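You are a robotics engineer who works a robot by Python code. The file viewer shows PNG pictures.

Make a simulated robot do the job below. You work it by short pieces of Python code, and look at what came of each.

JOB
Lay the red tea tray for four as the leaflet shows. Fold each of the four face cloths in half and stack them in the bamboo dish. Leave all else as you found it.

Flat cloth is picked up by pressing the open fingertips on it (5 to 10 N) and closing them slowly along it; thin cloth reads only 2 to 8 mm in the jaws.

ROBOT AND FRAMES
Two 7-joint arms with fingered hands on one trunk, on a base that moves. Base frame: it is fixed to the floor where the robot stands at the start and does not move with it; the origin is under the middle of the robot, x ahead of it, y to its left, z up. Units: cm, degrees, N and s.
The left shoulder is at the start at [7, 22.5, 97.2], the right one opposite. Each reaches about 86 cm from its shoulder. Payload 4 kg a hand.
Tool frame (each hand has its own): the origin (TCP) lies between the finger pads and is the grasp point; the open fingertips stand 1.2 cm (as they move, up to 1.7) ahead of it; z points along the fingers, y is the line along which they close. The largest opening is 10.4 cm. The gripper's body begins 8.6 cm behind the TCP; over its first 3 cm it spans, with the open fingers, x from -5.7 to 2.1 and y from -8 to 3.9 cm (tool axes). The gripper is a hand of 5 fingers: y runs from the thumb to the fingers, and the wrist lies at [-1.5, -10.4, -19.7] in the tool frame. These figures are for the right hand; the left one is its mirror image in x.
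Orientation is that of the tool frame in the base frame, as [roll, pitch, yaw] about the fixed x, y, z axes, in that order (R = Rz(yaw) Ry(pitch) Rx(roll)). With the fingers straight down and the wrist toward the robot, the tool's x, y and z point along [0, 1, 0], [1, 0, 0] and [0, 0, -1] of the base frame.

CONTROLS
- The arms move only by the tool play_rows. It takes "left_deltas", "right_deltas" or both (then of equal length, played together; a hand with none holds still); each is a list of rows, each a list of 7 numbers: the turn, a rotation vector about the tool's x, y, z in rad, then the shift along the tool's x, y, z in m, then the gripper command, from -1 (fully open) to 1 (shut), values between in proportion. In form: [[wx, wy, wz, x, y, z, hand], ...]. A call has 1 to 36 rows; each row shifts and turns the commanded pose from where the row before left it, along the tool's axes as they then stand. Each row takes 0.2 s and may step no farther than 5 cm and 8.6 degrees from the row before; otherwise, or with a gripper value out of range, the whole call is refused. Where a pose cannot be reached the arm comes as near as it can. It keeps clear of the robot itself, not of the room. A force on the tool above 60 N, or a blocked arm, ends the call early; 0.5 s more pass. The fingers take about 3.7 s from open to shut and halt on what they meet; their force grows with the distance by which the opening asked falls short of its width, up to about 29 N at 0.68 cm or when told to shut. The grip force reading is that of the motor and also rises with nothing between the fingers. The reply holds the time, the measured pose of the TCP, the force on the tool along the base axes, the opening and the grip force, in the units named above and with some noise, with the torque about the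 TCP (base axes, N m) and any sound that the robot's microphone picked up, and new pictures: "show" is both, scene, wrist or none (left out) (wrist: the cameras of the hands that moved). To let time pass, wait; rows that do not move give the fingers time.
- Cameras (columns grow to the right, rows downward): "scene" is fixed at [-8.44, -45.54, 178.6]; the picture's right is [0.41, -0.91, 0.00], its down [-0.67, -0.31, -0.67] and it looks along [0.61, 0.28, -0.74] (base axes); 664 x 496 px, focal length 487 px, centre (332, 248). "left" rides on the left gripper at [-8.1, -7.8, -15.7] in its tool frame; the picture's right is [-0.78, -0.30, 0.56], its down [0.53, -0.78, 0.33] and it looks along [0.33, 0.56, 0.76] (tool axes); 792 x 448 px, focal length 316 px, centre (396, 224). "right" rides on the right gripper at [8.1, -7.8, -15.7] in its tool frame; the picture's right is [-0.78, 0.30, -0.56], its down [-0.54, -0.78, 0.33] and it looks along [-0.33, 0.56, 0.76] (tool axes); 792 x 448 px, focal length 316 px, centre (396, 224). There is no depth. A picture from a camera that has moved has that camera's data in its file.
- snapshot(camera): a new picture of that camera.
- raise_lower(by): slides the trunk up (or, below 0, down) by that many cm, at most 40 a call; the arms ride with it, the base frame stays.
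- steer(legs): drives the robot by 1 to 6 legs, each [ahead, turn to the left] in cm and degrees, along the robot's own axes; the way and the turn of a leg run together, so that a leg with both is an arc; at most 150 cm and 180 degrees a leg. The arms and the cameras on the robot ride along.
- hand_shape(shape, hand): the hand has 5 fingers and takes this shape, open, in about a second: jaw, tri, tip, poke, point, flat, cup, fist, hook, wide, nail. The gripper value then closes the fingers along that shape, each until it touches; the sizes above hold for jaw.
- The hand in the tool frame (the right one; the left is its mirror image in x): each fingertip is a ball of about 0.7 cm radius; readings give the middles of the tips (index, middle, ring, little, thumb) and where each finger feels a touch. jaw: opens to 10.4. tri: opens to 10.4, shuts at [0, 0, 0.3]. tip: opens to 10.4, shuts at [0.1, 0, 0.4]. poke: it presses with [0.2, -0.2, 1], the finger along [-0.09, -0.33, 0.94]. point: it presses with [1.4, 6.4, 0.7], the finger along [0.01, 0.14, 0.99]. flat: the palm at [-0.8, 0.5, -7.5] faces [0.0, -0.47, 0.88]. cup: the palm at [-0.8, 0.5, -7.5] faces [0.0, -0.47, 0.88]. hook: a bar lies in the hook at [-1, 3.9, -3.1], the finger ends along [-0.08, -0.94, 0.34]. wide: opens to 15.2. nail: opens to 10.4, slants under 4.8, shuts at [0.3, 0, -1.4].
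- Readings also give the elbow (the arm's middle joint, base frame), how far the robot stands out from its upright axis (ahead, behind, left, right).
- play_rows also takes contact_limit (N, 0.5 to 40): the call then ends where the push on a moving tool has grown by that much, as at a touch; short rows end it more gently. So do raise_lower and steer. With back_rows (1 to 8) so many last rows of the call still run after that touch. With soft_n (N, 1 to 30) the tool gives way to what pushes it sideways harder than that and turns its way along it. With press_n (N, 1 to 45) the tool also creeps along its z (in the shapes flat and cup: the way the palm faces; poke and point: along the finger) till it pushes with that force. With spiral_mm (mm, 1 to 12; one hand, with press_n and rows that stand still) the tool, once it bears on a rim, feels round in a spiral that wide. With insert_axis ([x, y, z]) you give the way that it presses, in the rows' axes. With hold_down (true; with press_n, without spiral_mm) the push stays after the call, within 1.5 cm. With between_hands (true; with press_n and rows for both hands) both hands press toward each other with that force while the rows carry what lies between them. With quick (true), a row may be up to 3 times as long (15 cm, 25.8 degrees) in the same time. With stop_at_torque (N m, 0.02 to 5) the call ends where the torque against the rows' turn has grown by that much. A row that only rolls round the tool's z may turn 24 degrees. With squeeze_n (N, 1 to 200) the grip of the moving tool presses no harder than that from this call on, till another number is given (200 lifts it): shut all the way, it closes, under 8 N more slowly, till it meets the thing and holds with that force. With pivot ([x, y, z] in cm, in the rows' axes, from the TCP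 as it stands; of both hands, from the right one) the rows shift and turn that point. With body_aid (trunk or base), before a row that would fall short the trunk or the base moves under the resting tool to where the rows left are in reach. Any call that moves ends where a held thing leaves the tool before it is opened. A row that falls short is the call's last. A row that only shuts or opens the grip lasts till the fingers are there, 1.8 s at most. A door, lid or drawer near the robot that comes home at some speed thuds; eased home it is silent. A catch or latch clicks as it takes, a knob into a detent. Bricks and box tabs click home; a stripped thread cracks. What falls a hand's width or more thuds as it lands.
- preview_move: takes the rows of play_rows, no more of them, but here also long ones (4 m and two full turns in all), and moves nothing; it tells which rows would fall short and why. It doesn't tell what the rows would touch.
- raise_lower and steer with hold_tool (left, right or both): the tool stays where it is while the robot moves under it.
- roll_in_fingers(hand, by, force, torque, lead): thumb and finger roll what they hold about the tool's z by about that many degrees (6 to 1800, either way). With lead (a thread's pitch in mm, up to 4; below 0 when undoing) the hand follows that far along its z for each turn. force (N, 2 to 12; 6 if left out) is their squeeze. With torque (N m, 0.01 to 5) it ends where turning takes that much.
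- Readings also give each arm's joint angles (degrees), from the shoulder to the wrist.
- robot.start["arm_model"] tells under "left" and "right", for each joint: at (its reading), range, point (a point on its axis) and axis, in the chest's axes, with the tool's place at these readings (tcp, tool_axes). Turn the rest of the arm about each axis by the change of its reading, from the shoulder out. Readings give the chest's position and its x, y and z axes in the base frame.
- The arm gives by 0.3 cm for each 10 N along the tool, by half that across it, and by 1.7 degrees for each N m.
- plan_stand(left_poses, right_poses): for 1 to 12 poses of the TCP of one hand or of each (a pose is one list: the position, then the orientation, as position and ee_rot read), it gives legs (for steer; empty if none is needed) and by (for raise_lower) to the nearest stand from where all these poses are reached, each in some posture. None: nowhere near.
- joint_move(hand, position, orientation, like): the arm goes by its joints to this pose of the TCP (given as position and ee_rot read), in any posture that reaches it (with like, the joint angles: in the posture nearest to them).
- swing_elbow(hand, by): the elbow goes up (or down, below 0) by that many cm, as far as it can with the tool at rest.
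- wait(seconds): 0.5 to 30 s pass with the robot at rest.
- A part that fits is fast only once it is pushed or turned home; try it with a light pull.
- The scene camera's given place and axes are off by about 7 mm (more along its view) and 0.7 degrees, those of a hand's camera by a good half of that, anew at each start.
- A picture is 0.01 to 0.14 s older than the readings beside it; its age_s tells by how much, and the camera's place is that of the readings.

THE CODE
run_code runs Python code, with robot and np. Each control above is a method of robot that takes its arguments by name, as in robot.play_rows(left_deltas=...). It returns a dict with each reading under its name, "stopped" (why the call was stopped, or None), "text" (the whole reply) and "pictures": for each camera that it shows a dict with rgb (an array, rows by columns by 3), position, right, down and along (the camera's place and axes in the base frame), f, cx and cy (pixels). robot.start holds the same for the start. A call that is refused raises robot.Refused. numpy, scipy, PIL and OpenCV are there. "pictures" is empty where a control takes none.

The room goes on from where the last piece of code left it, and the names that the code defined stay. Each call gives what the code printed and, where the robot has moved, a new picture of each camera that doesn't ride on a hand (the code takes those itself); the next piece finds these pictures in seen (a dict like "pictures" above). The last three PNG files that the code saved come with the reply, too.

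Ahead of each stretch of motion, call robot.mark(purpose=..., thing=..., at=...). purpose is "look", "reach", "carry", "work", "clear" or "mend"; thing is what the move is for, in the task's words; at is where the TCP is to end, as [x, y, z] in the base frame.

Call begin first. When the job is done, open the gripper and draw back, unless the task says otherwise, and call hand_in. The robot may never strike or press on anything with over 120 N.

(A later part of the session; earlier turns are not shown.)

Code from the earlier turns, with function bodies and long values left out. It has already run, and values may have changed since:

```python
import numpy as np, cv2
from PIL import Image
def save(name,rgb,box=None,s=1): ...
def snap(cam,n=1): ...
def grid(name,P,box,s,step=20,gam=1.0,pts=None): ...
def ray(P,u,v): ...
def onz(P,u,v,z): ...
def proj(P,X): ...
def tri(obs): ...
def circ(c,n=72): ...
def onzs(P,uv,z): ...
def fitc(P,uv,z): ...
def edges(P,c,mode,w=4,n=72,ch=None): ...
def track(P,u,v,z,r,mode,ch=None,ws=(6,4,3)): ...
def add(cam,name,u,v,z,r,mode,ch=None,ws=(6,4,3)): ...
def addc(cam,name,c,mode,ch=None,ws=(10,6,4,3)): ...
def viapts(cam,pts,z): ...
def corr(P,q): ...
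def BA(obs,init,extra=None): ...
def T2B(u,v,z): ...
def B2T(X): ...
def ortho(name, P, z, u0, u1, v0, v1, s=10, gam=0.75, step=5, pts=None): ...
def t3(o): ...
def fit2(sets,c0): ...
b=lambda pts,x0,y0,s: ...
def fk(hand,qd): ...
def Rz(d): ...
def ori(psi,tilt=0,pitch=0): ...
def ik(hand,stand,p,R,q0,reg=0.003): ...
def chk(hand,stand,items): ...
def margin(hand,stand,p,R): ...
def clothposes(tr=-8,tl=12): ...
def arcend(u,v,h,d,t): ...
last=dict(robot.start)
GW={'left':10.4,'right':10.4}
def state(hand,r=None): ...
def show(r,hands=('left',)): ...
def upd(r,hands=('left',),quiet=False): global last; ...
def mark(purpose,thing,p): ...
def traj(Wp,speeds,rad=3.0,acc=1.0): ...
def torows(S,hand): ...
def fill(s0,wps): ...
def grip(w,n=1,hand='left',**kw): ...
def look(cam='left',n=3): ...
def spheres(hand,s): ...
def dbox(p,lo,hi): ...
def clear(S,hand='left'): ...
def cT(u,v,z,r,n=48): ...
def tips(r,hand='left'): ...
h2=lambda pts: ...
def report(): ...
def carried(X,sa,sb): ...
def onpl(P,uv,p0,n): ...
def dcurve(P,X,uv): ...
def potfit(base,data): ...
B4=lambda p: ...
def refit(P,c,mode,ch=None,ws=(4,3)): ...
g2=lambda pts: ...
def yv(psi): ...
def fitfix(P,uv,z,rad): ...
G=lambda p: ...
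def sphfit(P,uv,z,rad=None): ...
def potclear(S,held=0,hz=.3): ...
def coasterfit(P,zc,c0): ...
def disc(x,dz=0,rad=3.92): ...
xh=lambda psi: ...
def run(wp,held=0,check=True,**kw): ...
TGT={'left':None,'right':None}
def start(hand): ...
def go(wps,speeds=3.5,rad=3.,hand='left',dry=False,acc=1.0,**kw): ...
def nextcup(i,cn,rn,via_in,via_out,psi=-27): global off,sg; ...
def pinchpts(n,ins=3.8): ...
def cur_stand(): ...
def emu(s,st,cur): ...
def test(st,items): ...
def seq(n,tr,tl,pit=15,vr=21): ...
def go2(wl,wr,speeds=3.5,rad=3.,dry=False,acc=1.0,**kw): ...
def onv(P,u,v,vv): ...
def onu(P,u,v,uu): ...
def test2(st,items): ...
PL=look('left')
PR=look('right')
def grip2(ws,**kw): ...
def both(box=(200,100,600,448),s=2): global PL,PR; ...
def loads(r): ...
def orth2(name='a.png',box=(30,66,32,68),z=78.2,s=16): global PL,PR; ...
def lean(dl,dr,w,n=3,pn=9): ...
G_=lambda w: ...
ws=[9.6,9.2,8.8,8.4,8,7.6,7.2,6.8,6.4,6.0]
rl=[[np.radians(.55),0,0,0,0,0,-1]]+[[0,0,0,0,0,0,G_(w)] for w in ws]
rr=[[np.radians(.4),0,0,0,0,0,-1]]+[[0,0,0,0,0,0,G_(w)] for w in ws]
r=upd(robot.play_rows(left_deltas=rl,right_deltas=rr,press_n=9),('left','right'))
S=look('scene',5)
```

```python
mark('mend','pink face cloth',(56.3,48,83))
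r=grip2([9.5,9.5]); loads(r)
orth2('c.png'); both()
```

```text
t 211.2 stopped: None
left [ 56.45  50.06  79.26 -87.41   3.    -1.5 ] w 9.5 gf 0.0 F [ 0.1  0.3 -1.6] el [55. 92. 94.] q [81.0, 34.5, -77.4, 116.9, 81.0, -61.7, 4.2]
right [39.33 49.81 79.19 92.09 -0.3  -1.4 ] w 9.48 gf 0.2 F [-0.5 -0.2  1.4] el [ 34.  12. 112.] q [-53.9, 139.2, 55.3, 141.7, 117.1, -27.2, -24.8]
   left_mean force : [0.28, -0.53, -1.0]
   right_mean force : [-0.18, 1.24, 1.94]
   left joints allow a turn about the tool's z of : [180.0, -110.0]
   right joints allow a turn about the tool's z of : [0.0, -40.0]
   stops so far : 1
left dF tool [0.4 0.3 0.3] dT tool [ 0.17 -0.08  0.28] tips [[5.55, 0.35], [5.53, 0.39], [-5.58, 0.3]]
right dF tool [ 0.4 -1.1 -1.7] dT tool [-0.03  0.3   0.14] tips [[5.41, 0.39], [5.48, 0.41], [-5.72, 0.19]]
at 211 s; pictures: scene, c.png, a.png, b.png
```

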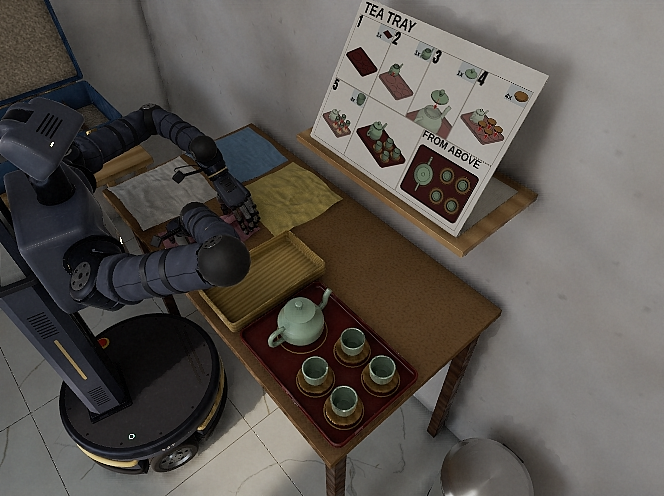

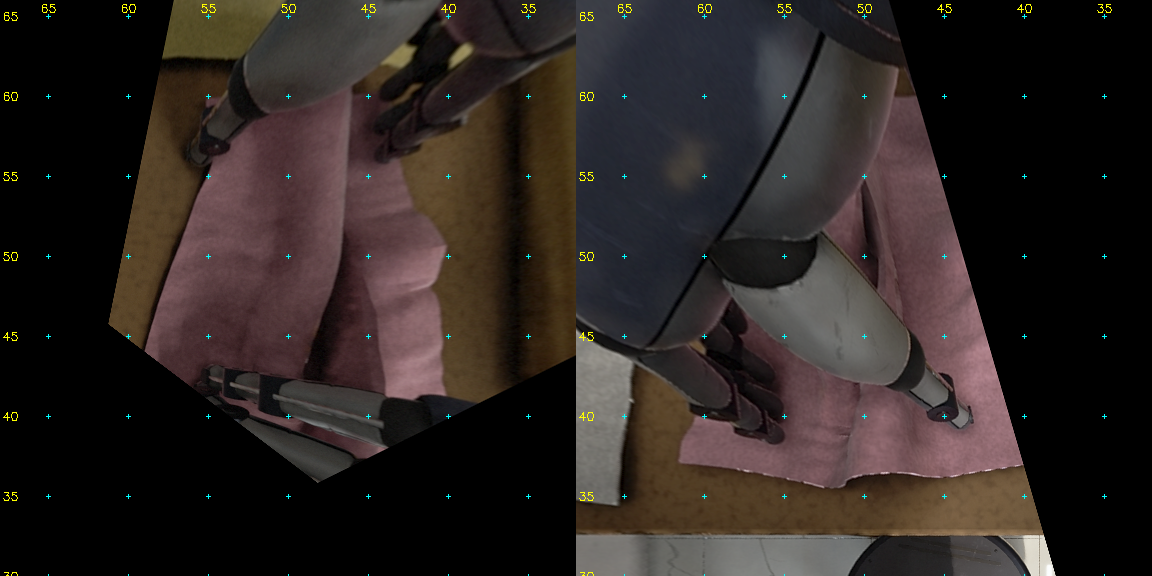

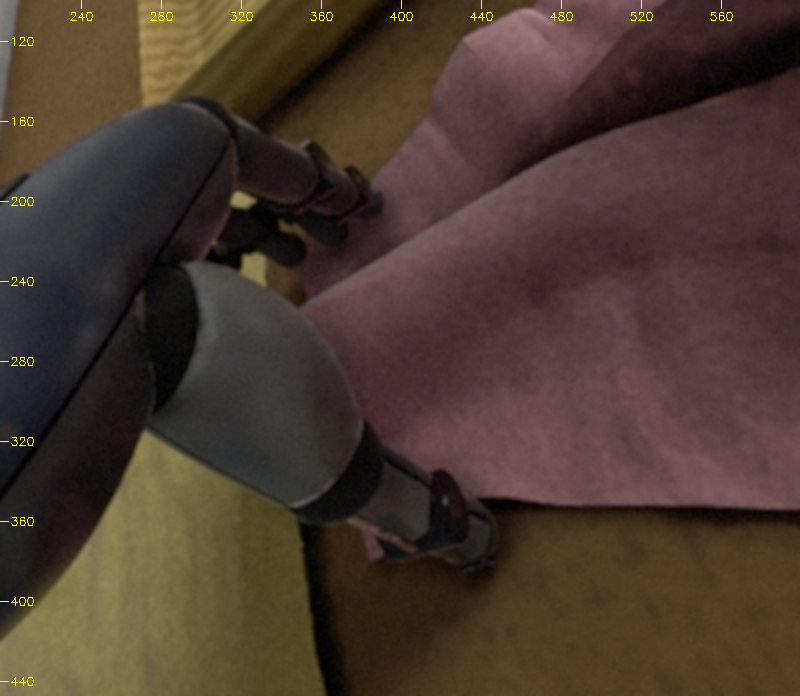

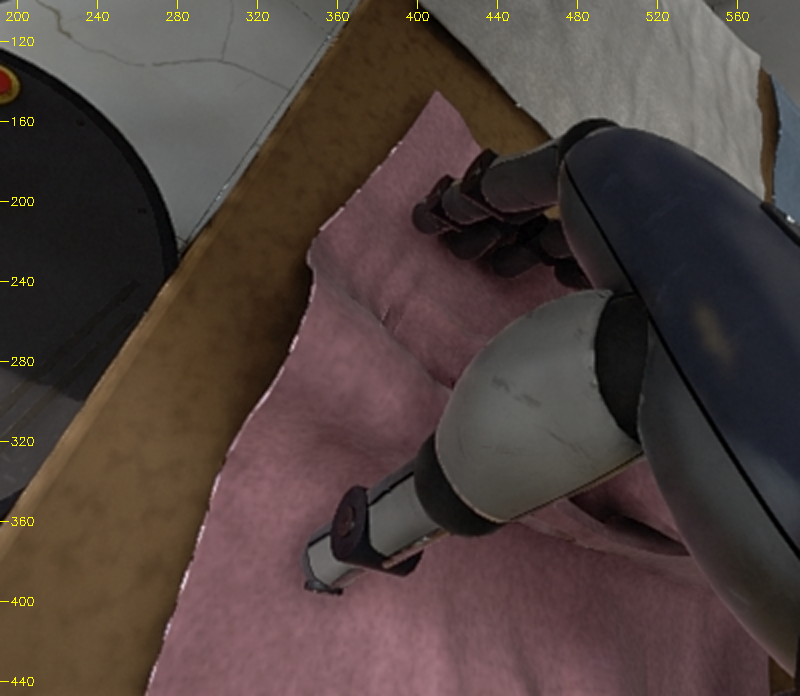

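```python
TGT['left']=TGT['right']=None; GW['left']=GW['right']=9.5
sl,sr=state('left'),state('right')
mark('mend','pink face cloth',(sl[0]+.6,sl[1]-4.3,80.1))
r=go2([(sl[0],sl[1]+.1,79.95,sl[3],3,7,9.5)],[(sr[0],sr[1],79.1,sr[3],0,-.8,9.5)],speeds=1.0)
sl=state('left')
S_=traj(np.array([sl,sl+[.6,-4.3,0,0,0,0,0]]),.55); rl=[[0,0,0,0,0,0,G_(9.5)]]*2+torows(S_,'left'); rr=[[0,0,0,0,0,0,G_(9.5)]]*len(rl)
r=upd(robot.play_rows(left_deltas=rl,right_deltas=rr,press_n=5),('left','right')); TGT['left']=TGT['right']=None
orth2('c.png'); both()
```

```text
t 212.7 stopped: None
left [ 56.38  50.1   79.78 -87.71   3.4    6.3 ] w 9.27 gf 0.1 F [ 2.1 -2.   9.4] el [56. 89. 95.] q [85.1, 29.8, -78.9, 113.4, 83.2, -69.3, 5.8]
right [39.3  49.72 79.1  92.39 -0.2  -0.7 ] w 9.34 gf 0.1 F [-0.1 -1.9  8.7] el [ 34.  12. 112.] q [-53.9, 139.7, 55.3, 141.3, 117.2, -27.7, -24.9]
   left joints allow a turn about the tool's z of : [170.0, -90.0]
   right joints allow a turn about the tool's z of : [0.0, -40.0]
   stops so far : 1
t 215.4 stopped: None
left [ 56.92  46.18  79.86 -87.71   3.1    7.  ] w 9.32 gf 0.1 F [-0.8  7.   7.9] el [57. 85. 96.] q [85.7, 22.1, -79.5, 106.3, 82.4, -70.2, 6.3]
right [39.32 49.8  79.11 92.29 -0.1  -0.5 ] w 9.18 gf 0.0 F [0.6 0.4 7.1] el [ 34.  12. 112.] q [-53.8, 139.8, 55.3, 141.3, 117.3, -27.8, -24.7]
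   left joints allow a turn about the tool's z of : [150.0, -70.0]
   right joints allow a turn about the tool's z of : [0.0, -40.0]
   stops so far : 1
at 216 s; pictures: scene, c.png, a.png, b.png
```

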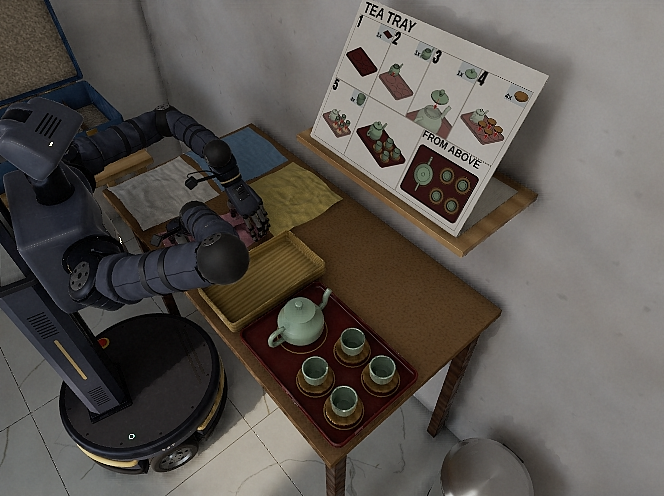

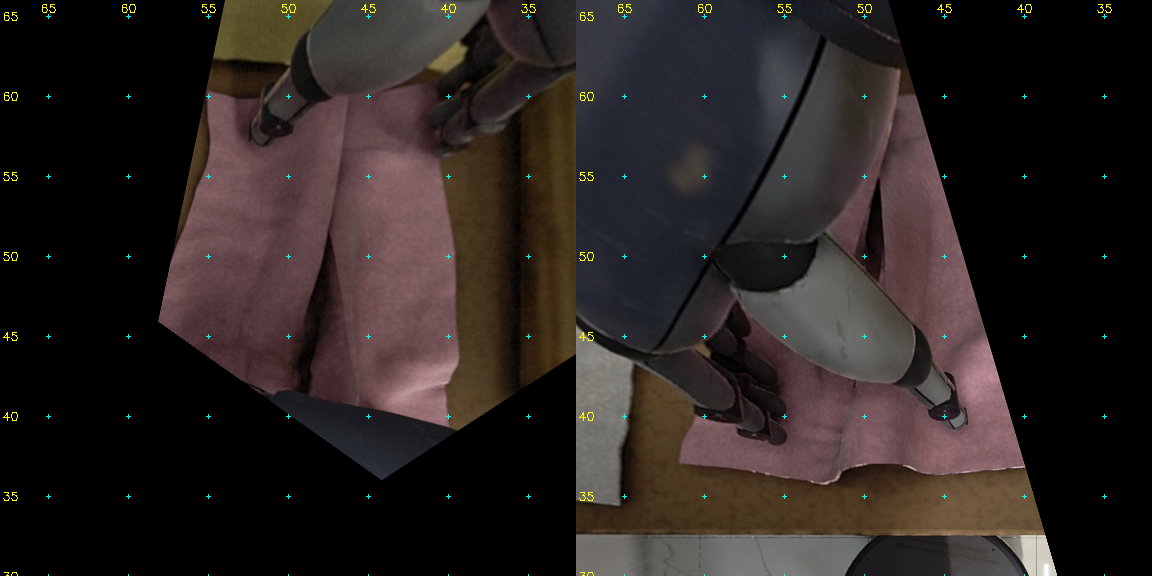

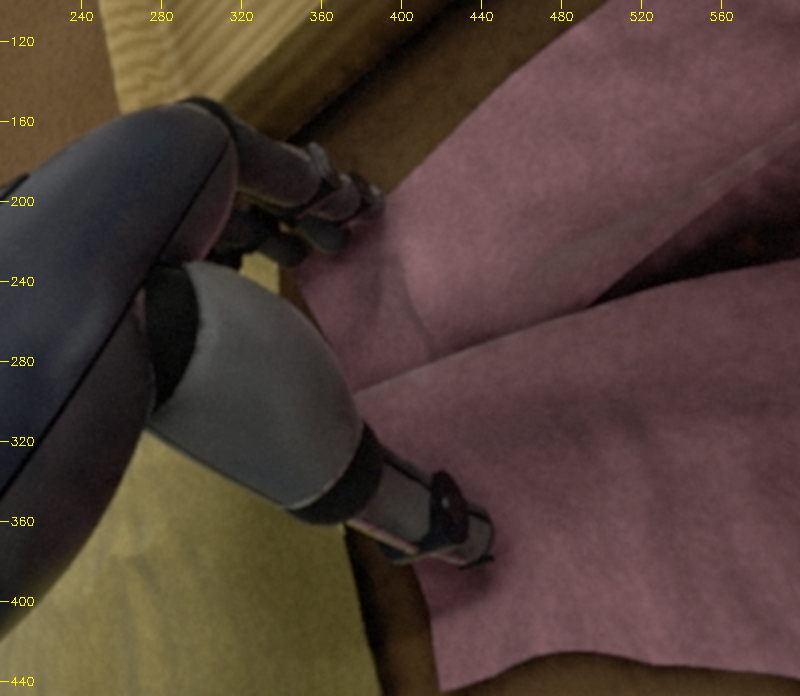

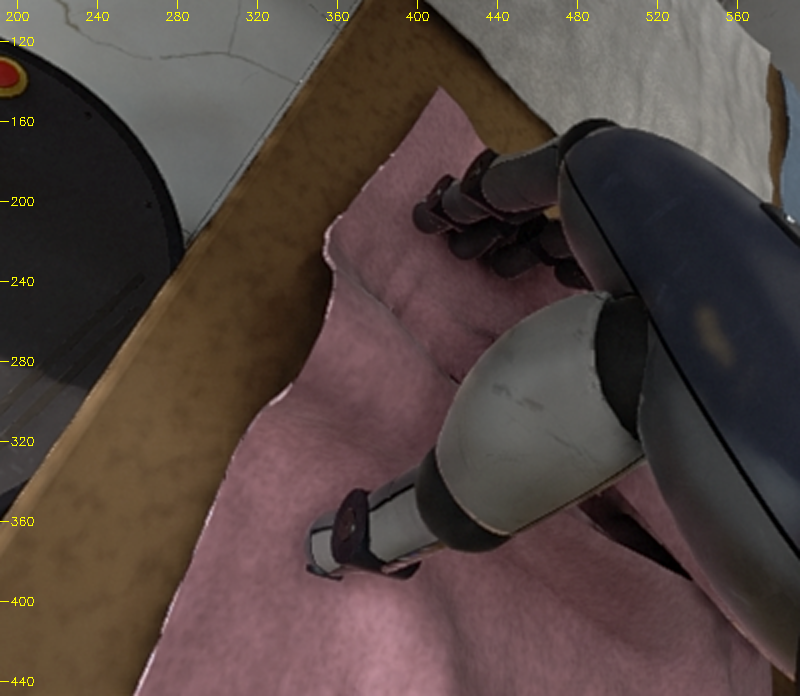

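```python
sl,sr=state('left'),state('right')
mark('mend','pink face cloth',(56.8,55.8,80))
r=go([(56.9,46.8,81.2,-87.7,3,0,9.4),(56.9,48.0,80.3,-87.7,3,-8,9.4)],speeds=1.6,rad=1)
sl=state('left')
S_=traj(np.array([sl,sl+[-.3,8,0,0,0,0,0]]),.7); rl=[[0,0,0,0,0,0,G_(9.4)]]*3+torows(S_,'left')
r=upd(robot.play_rows(left_deltas=rl,press_n=5),('left','right')); TGT['left']=TGT['right']=None
orth2('c.png'); both()
```

```text
t 217.5 stopped: None
left [ 56.9   47.87  79.89 -87.51   3.    -6.9 ] w 9.43 gf 0.0 F [-1.  -0.6 -1.8] el [55. 91. 92.] q [78.2, 33.2, -75.1, 115.5, 79.3, -58.1, 3.1]
   left joints allow a turn about the tool's z of : [180.0, -110.0]
   stops so far : 1
t 221.0 stopped: None
left [ 56.64  55.5   79.85 -87.61   3.2   -6.8 ] w 9.22 gf 0.0 F [ 3.8 -7.1 11.9] el [52. 98. 92.] q [75.4, 47.4, -71.7, 123.1, 85.9, -57.6, -4.7]
right [39.33 49.69 79.11 92.39 -0.1  -0.7 ] w 8.97 gf 0.1 F [1.  1.  6.6] el [ 34.  12. 112.] q [-53.8, 139.8, 55.4, 141.3, 117.3, -27.7, -24.7]
   left joints allow a turn about the tool's z of : [180.0, -150.0]
   stops so far : 1
at 221 s; pictures: scene, c.png, a.png, b.png
```

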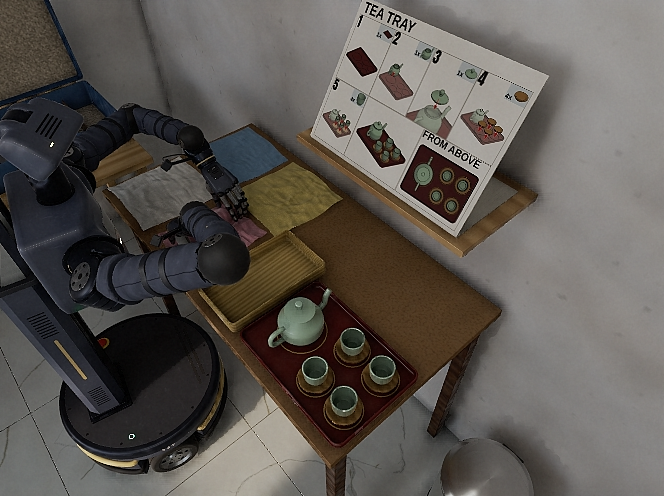

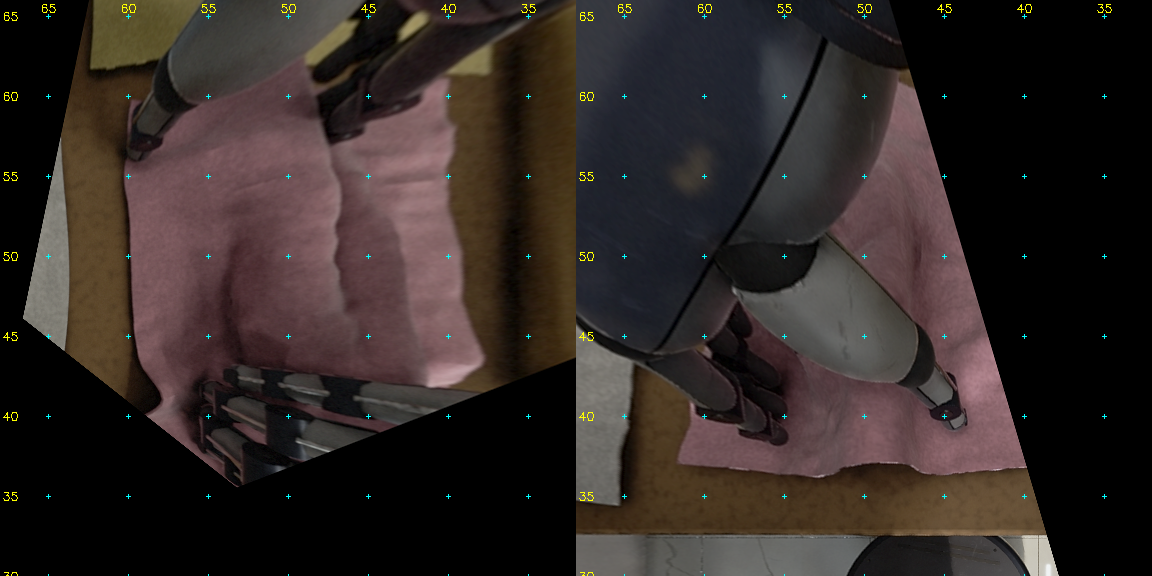

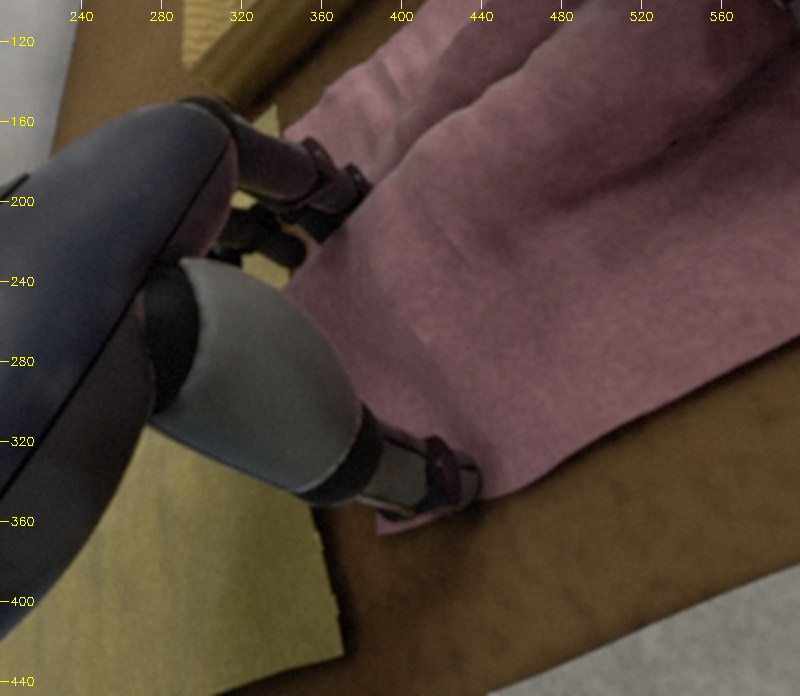

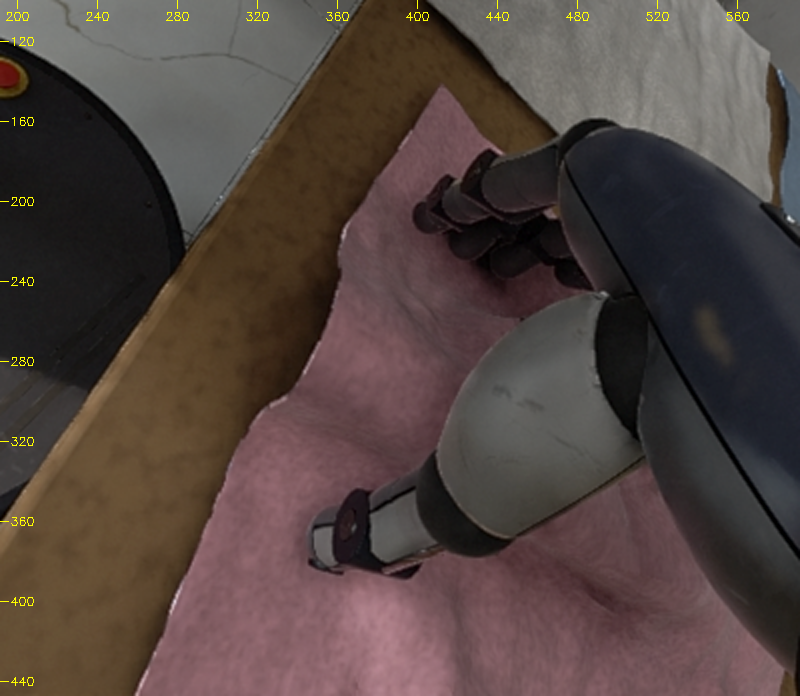

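```python
GW['left']=GW['right']=9.2; sl,sr=state('left'),state('right')
mark('mend','pink face cloth',(56.7,50.3,80))
wl=[(56.7,55.2,81.2,-88,3,-5,8.6),(56.7,50.3,81.0,-89,3,0,5.6),(56.7,50.3,80.1,-89,3,0.2,5.0)]
wr=[(39.3,49.8,80.6,92,0,-.3,8.6),(39.5,49.9,80.6,91,0,-.3,5.8),(39.5,49.9,80.1,91,0,-.3,5.4)]
r=go2(wl,wr,speeds=[1.2,.9,.7],rad=.6)
orth2('c.png'); both()
S=look('scene',5); ortho('a.png',S,78.2,30,66,32,68,16)
```

```text
t 223.3 stopped: None
left [ 56.75  50.63  79.52 -88.91   2.7   -0.3 ] w 4.69 gf 0.0 F [ 0.6  0.2 -1.2] el [55. 92. 93.] q [79.7, 34.3, -74.9, 115.7, 82.9, -64.7, 0.9]
right [39.52 49.92 79.86 90.89  0.3  -0.1 ] w 5.31 gf 0.0 F [-0.7 -0.4  0.1] el [ 34.  12. 113.] q [-52.3, 140.3, 56.0, 141.1, 118.4, -28.2, -22.6]
   left joints allow a turn about the tool's z of : [180.0, -110.0]
   right joints allow a turn about the tool's z of : [0.0, -40.0]
   stops so far : 1
at 223 s; pictures: scene, c.png, b.png, a.png
```

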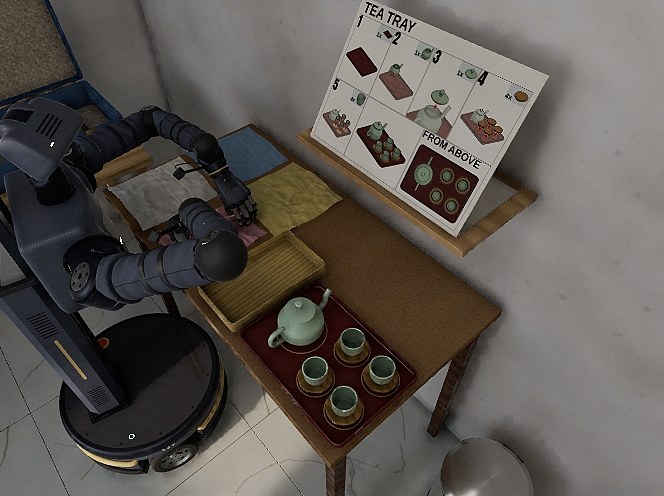

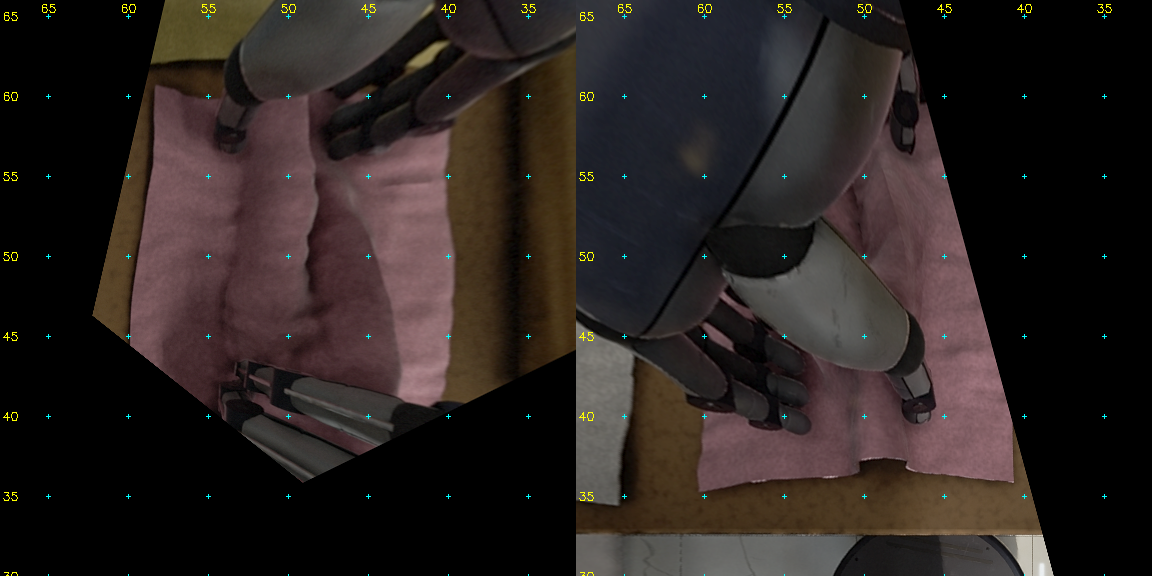

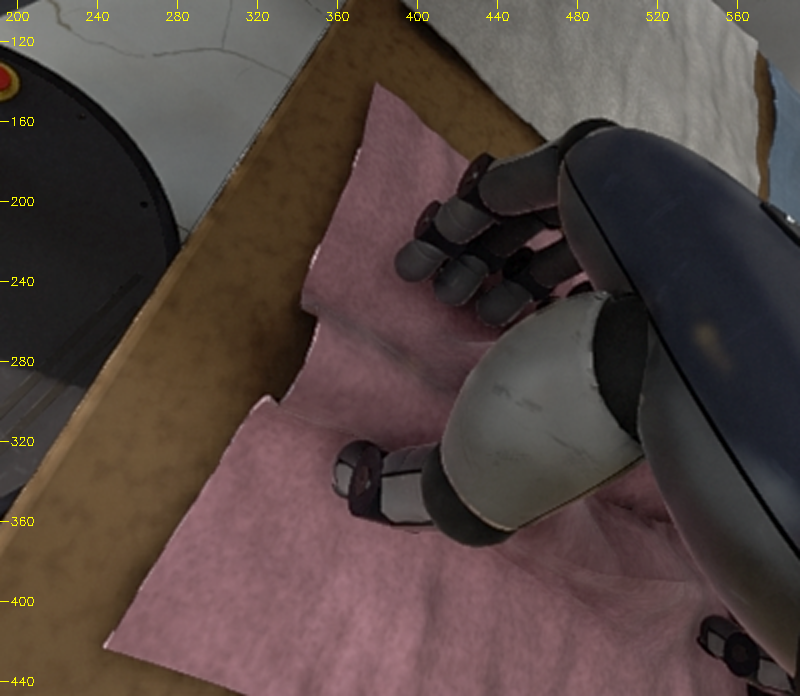

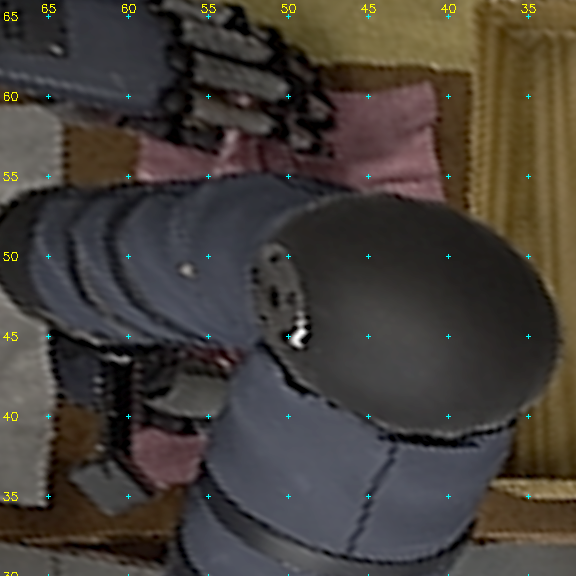

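```python
PL=look('left',8); PR=look('right',8)
def enh(name,P,box,s):
    x0,y0,x1,y1=box; im=P['rgb'][y0:y1,x0:x1].astype(float); im=(im/np.percentile(im,99)).clip(0,1)**.8
    Image.fromarray((255*im).astype(np.uint8)).resize((int((x1-x0)*s),int((y1-y0)*s)),Image.BICUBIC).save(name)
enh('a.png',PL,(300,0,792,448),2.6); enh('b.png',PR,(230,120,620,448),3)
S=look('scene',8); enh('c.png',S,(170,170,300,300),7)
```

```text
at 223 s; pictures: a.png, b.png, c.png
```

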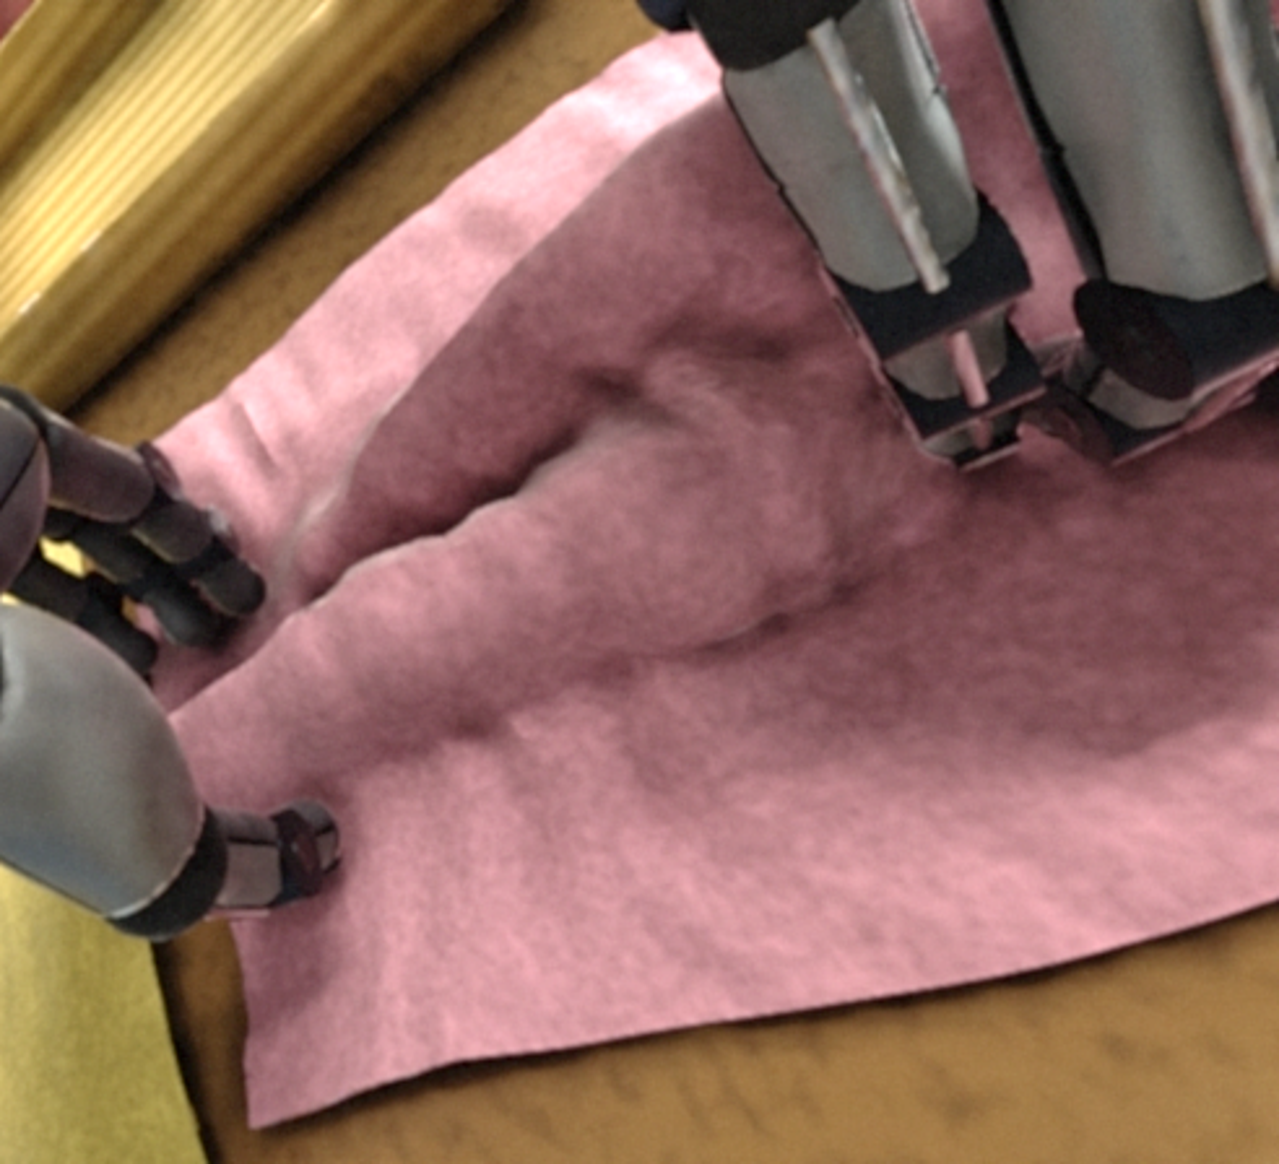

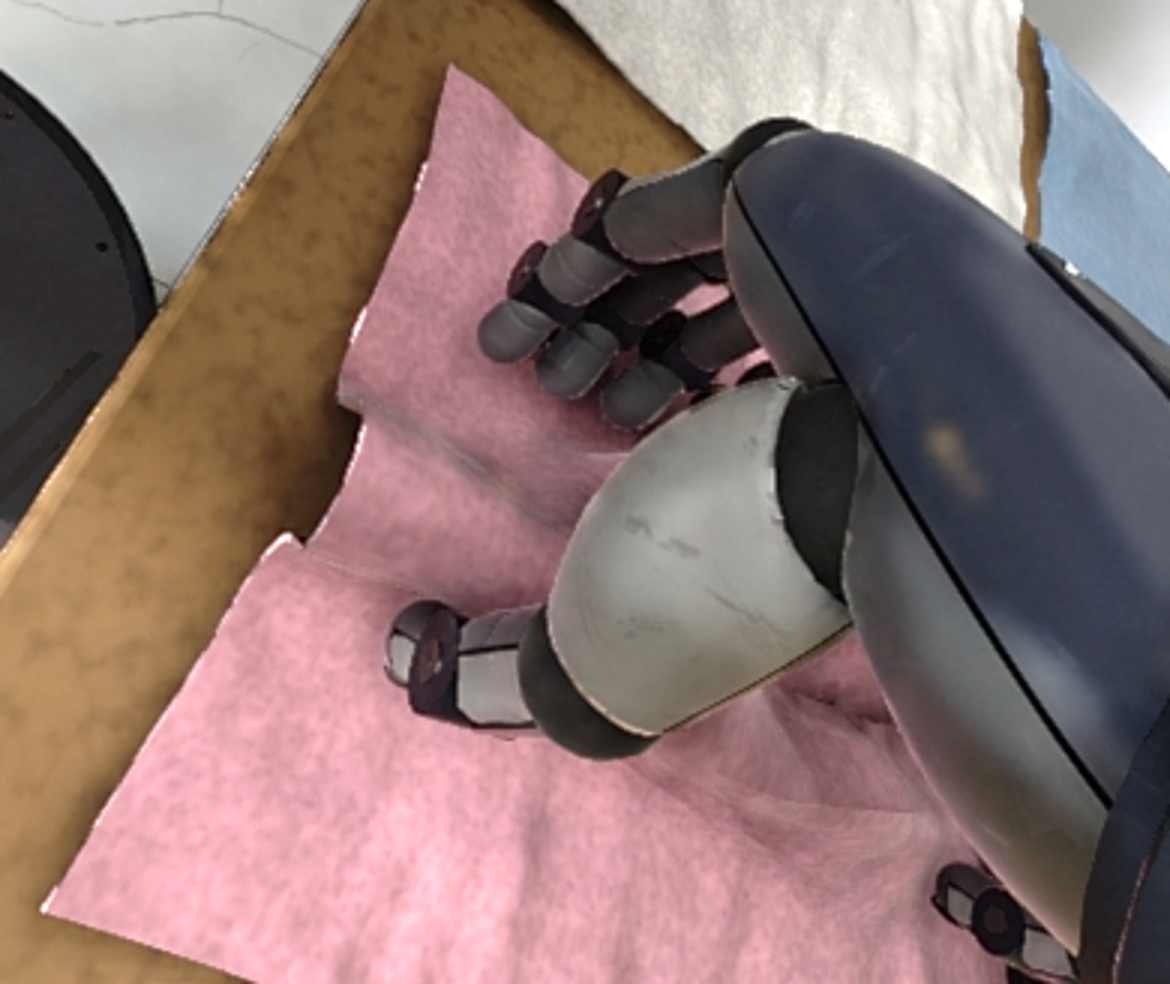

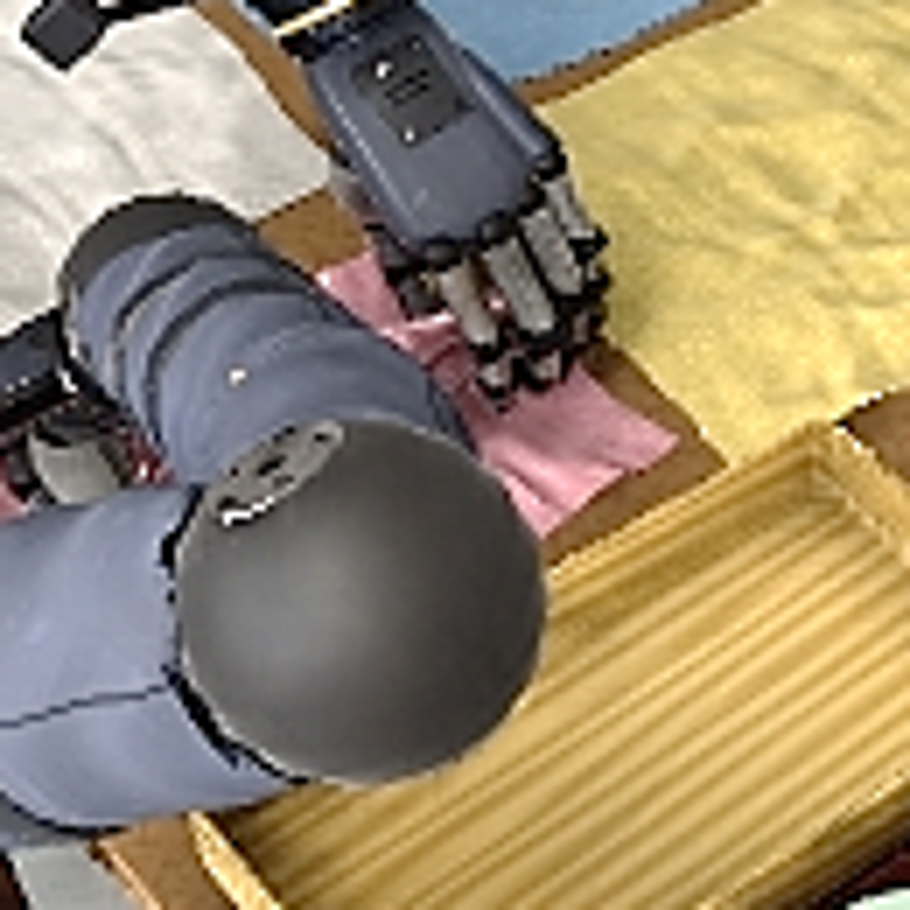

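```python
mark('mend','pink face cloth',(56.7,50.6,79.2))
r=go2([(56.7,50.5,79.45,-89,3,0,4.7)],[(39.5,49.9,79.4,91,0,-.6,5.3)],speeds=.5)
T0={h:np.array(r[h+'_wrist_torque']) for h in ('left','right')}; F0={h:np.array(r[h+'_force']) for h in ('left','right')}
rl=[[0,0,0,0,0,0,G_(4.7)]]*3; rr=[[0,0,0,0,0,0,G_(5.3)]]*3
r=upd(robot.play_rows(left_deltas=rl,right_deltas=rr,press_n=7),('left','right')); loads(r)
rl=[[np.radians(-.08),0,0,0,0,0,G_(w)] for w in np.linspace(5.3,10.4,10)]; rr=[[np.radians(-.06),0,0,0,0,0,G_(w)] for w in np.linspace(5.8,10,10)]
r=upd(robot.play_rows(left_deltas=rl,right_deltas=rr,press_n=7),('left','right')); loads(r); GW['left']=10.4; GW['right']=10; TGT['left']=TGT['right']=None
orth2('c.png'); both()
```

```text
t 224.3 stopped: None
left [ 56.64  50.5   79.5  -89.01   3.     0.  ] w 3.91 gf 3.4 F [ 0.5  0.2 -0.8] el [55. 91. 93.] q [79.9, 33.9, -75.1, 115.8, 82.4, -65.0, 1.4]
right [39.45 49.86 79.23 90.79  0.3  -0.1 ] w 5.36 gf 0.0 F [ 1.2 -0.4  1.2] el [ 34.  12. 113.] q [-52.6, 140.8, 54.8, 141.4, 116.9, -27.0, -22.1]
   left joints allow a turn about the tool's z of : [180.0, -110.0]
   right joints allow a turn about the tool's z of : [0.0, -40.0]
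   stops so far : 1
t 225.4 stopped: None
left [ 56.61  50.42  79.26 -88.91   3.2   -0.2 ] w 3.36 gf 0.8 F [-0.3  0.5 10.5] el [55. 91. 93.] q [79.5, 33.9, -75.3, 115.8, 81.8, -64.5, 1.3]
right [39.4  49.92 79.21 90.89  0.1  -0.2 ] w 5.34 gf 0.1 F [ 0.9 -1.2  5.6] el [ 34.  12. 113.] q [-52.7, 140.9, 54.6, 141.4, 116.6, -26.7, -22.0]
   left_mean force : [0.27, 0.42, 5.19]
   right_mean force : [0.24, -1.15, 4.63]
   left joints allow a turn about the tool's z of : [180.0, -110.0]
   right joints allow a turn about the tool's z of : [0.0, -40.0]
   stops so far : 1
left dF tool [ -0.2  -0.2 -11.3] dT tool [ 0.11  0.03 -0.11] tips [[2.42, 0.34], [2.61, 0.37], [-2.32, 0.3]]
right dF tool [ 0.3 -0.8 -4.4] dT tool [-0.14 -0.07  0.03] tips [[3.4, 0.34], [3.36, 0.39], [-3.49, 0.33]]
t 227.9 stopped: None
left [ 56.6   50.49  79.02 -89.41   3.    -0.8 ] w 9.22 gf 0.0 F [-1.5  2.3  4.5] el [55. 92. 93.] q [78.9, 34.3, -75.2, 115.8, 82.1, -63.9, 0.3]
right [39.36 49.9  79.01 90.69  0.2  -1.1 ] w 9.5 gf 0.1 F [0.  0.2 7.7] el [ 34.  12. 112.] q [-53.2, 140.1, 54.2, 141.7, 116.1, -26.0, -22.4]
   left joints allow a turn about the tool's z of : [180.0, -110.0]
   right joints allow a turn about the tool's z of : [0.0, -40.0]
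   stops so far : 1
left dF tool [-1.7 -2.  -5.4] dT tool [-0.12  0.03 -0.15] tips [[5.99, 0.09], [6.32, 0.38], [-5.84, 0.12]]
right dF tool [ 1.2  0.8 -6.5] dT tool [ 0.47 -0.02  0.1 ] tips [[5.74, 0.22], [6.15, 0.29], [-6.08, 0.06]]
at 230 s; pictures: scene, c.png, a.png, b.png
```

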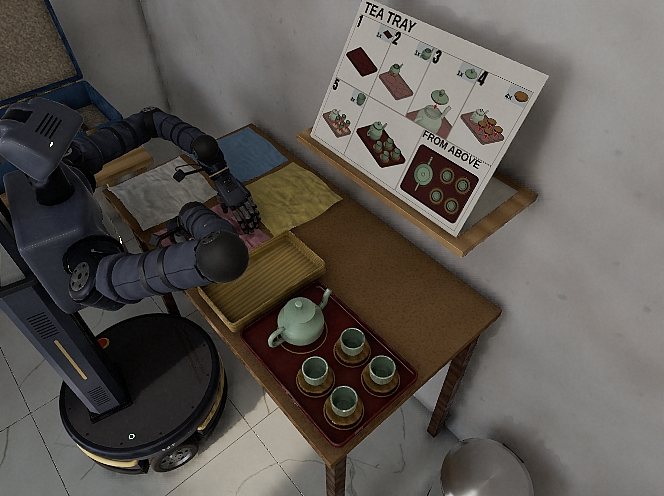

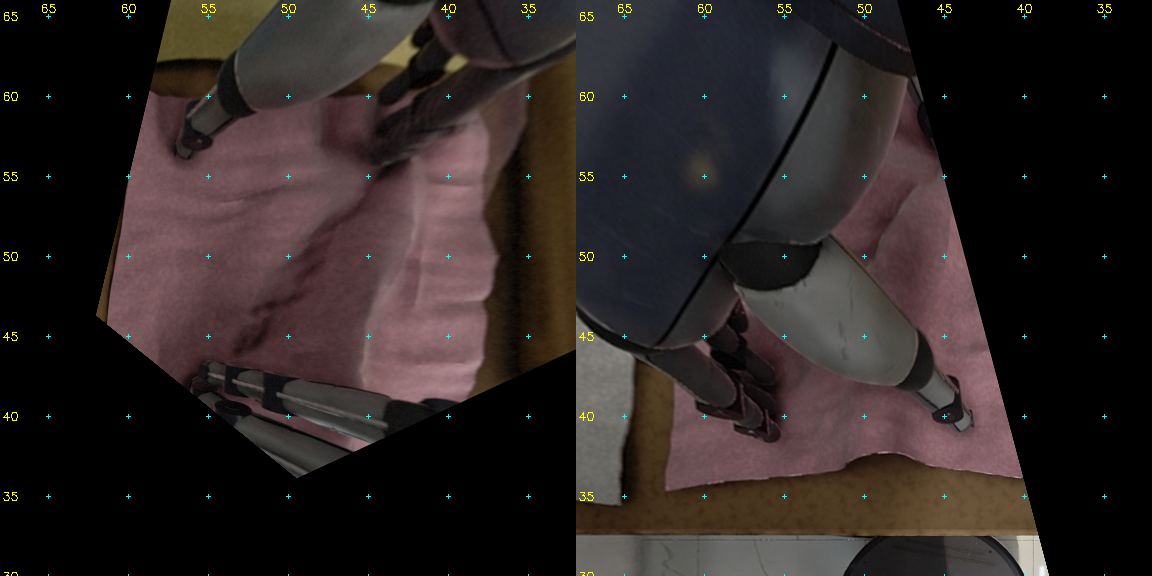

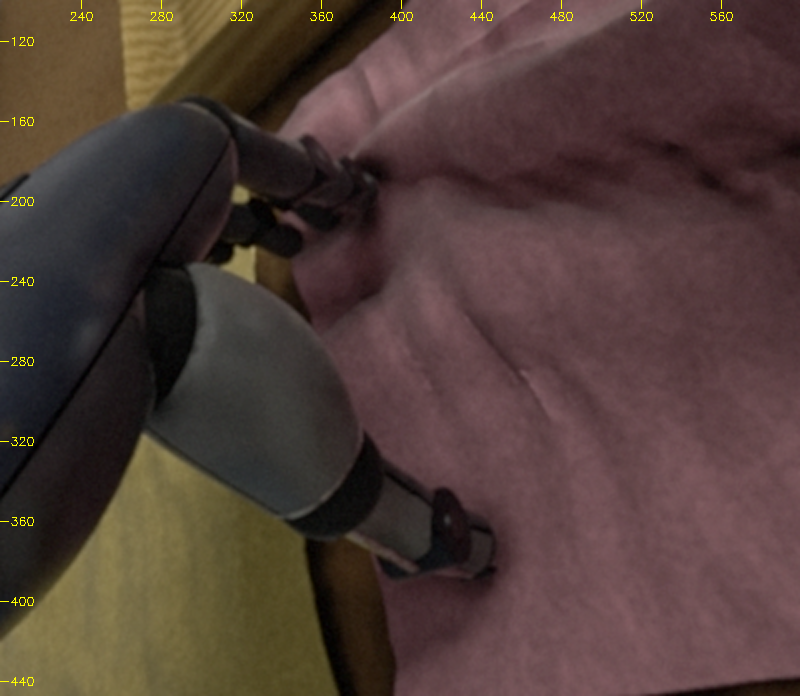

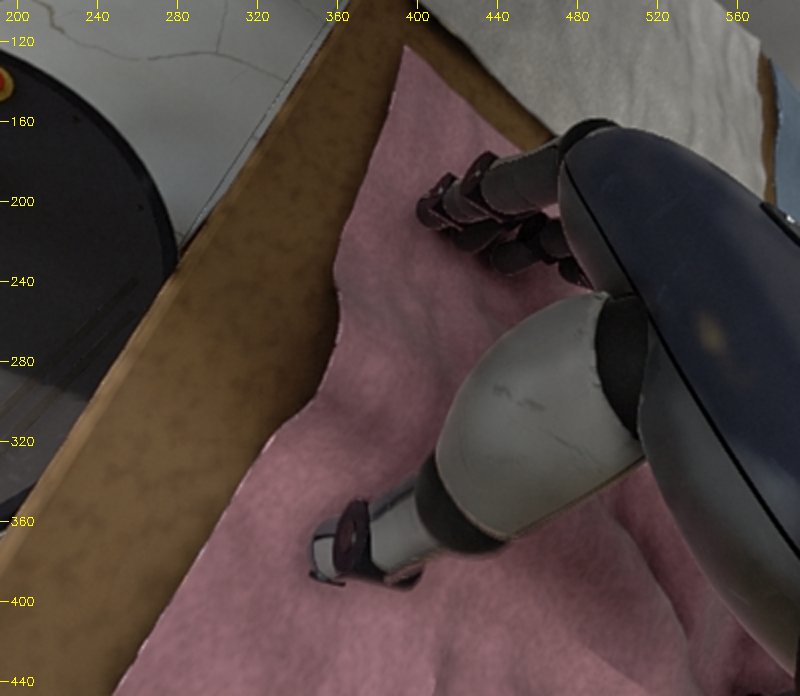

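```python
sl,sr=state('left'),state('right')
wl=[(sl[0],sl[1],82.6,-90,3,0,10.4),(56.6,49.2,83,-92,3,0,8)]; wr=[(sr[0],sr[1],82.6,90,0,-.3,10),(39.6,50.2,83,88,0,-.3,8)]
r=go2(wl,wr,speeds=[1.3,.4],rad=.5)
r=grip2([5.2])
orth2('c.png'); both(); S=look('scene',5); ortho('a.png',S,78.2,30,66,32,68,16)
```

```text
t 233.8 stopped: None
left [ 56.72  49.15  82.63 -91.51   2.8    0.3 ] w 8.49 gf 7.4 F [ 0.2  0.1 -1.6] el [56. 89. 94.] q [83.0, 30.5, -72.8, 112.3, 87.3, -68.2, -1.0]
right [39.68 50.19 82.83 88.39 -0.1  -0.  ] w 8.21 gf 0.1 F [-0.2  0.4 -0.9] el [ 33.  12. 114.] q [-48.3, 139.2, 59.6, 141.1, 122.9, -31.0, -20.1]
   left joints allow a turn about the tool's z of : [170.0, -100.0]
   right joints allow a turn about the tool's z of : [0.0, -40.0]
   stops so far : 1
t 235.1 stopped: None
left [ 56.7   49.16  82.63 -91.51   2.8    0.3 ] w 5.11 gf 0.0 F [ 0.2  0.1 -1.7] el [56. 89. 94.] q [83.0, 30.5, -72.8, 112.4, 87.2, -68.1, -1.0]
right [39.67 50.21 82.81 88.39  0.    0.  ] w 5.08 gf 0.1 F [-0.2  0.5 -1. ] el [ 33.  12. 114.] q [-48.4, 139.2, 59.6, 141.1, 122.9, -31.0, -20.1]
   left_mean force : [0.27, 0.0, -1.64]
   right_mean force : [-0.06, 0.51, -0.94]
   left joints allow a turn about the tool's z of : [170.0, -100.0]
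   right joints allow a turn about the tool's z of : [0.0, -40.0]
   stops so far : 1
at 235 s; pictures: scene, c.png, b.png, a.png
```

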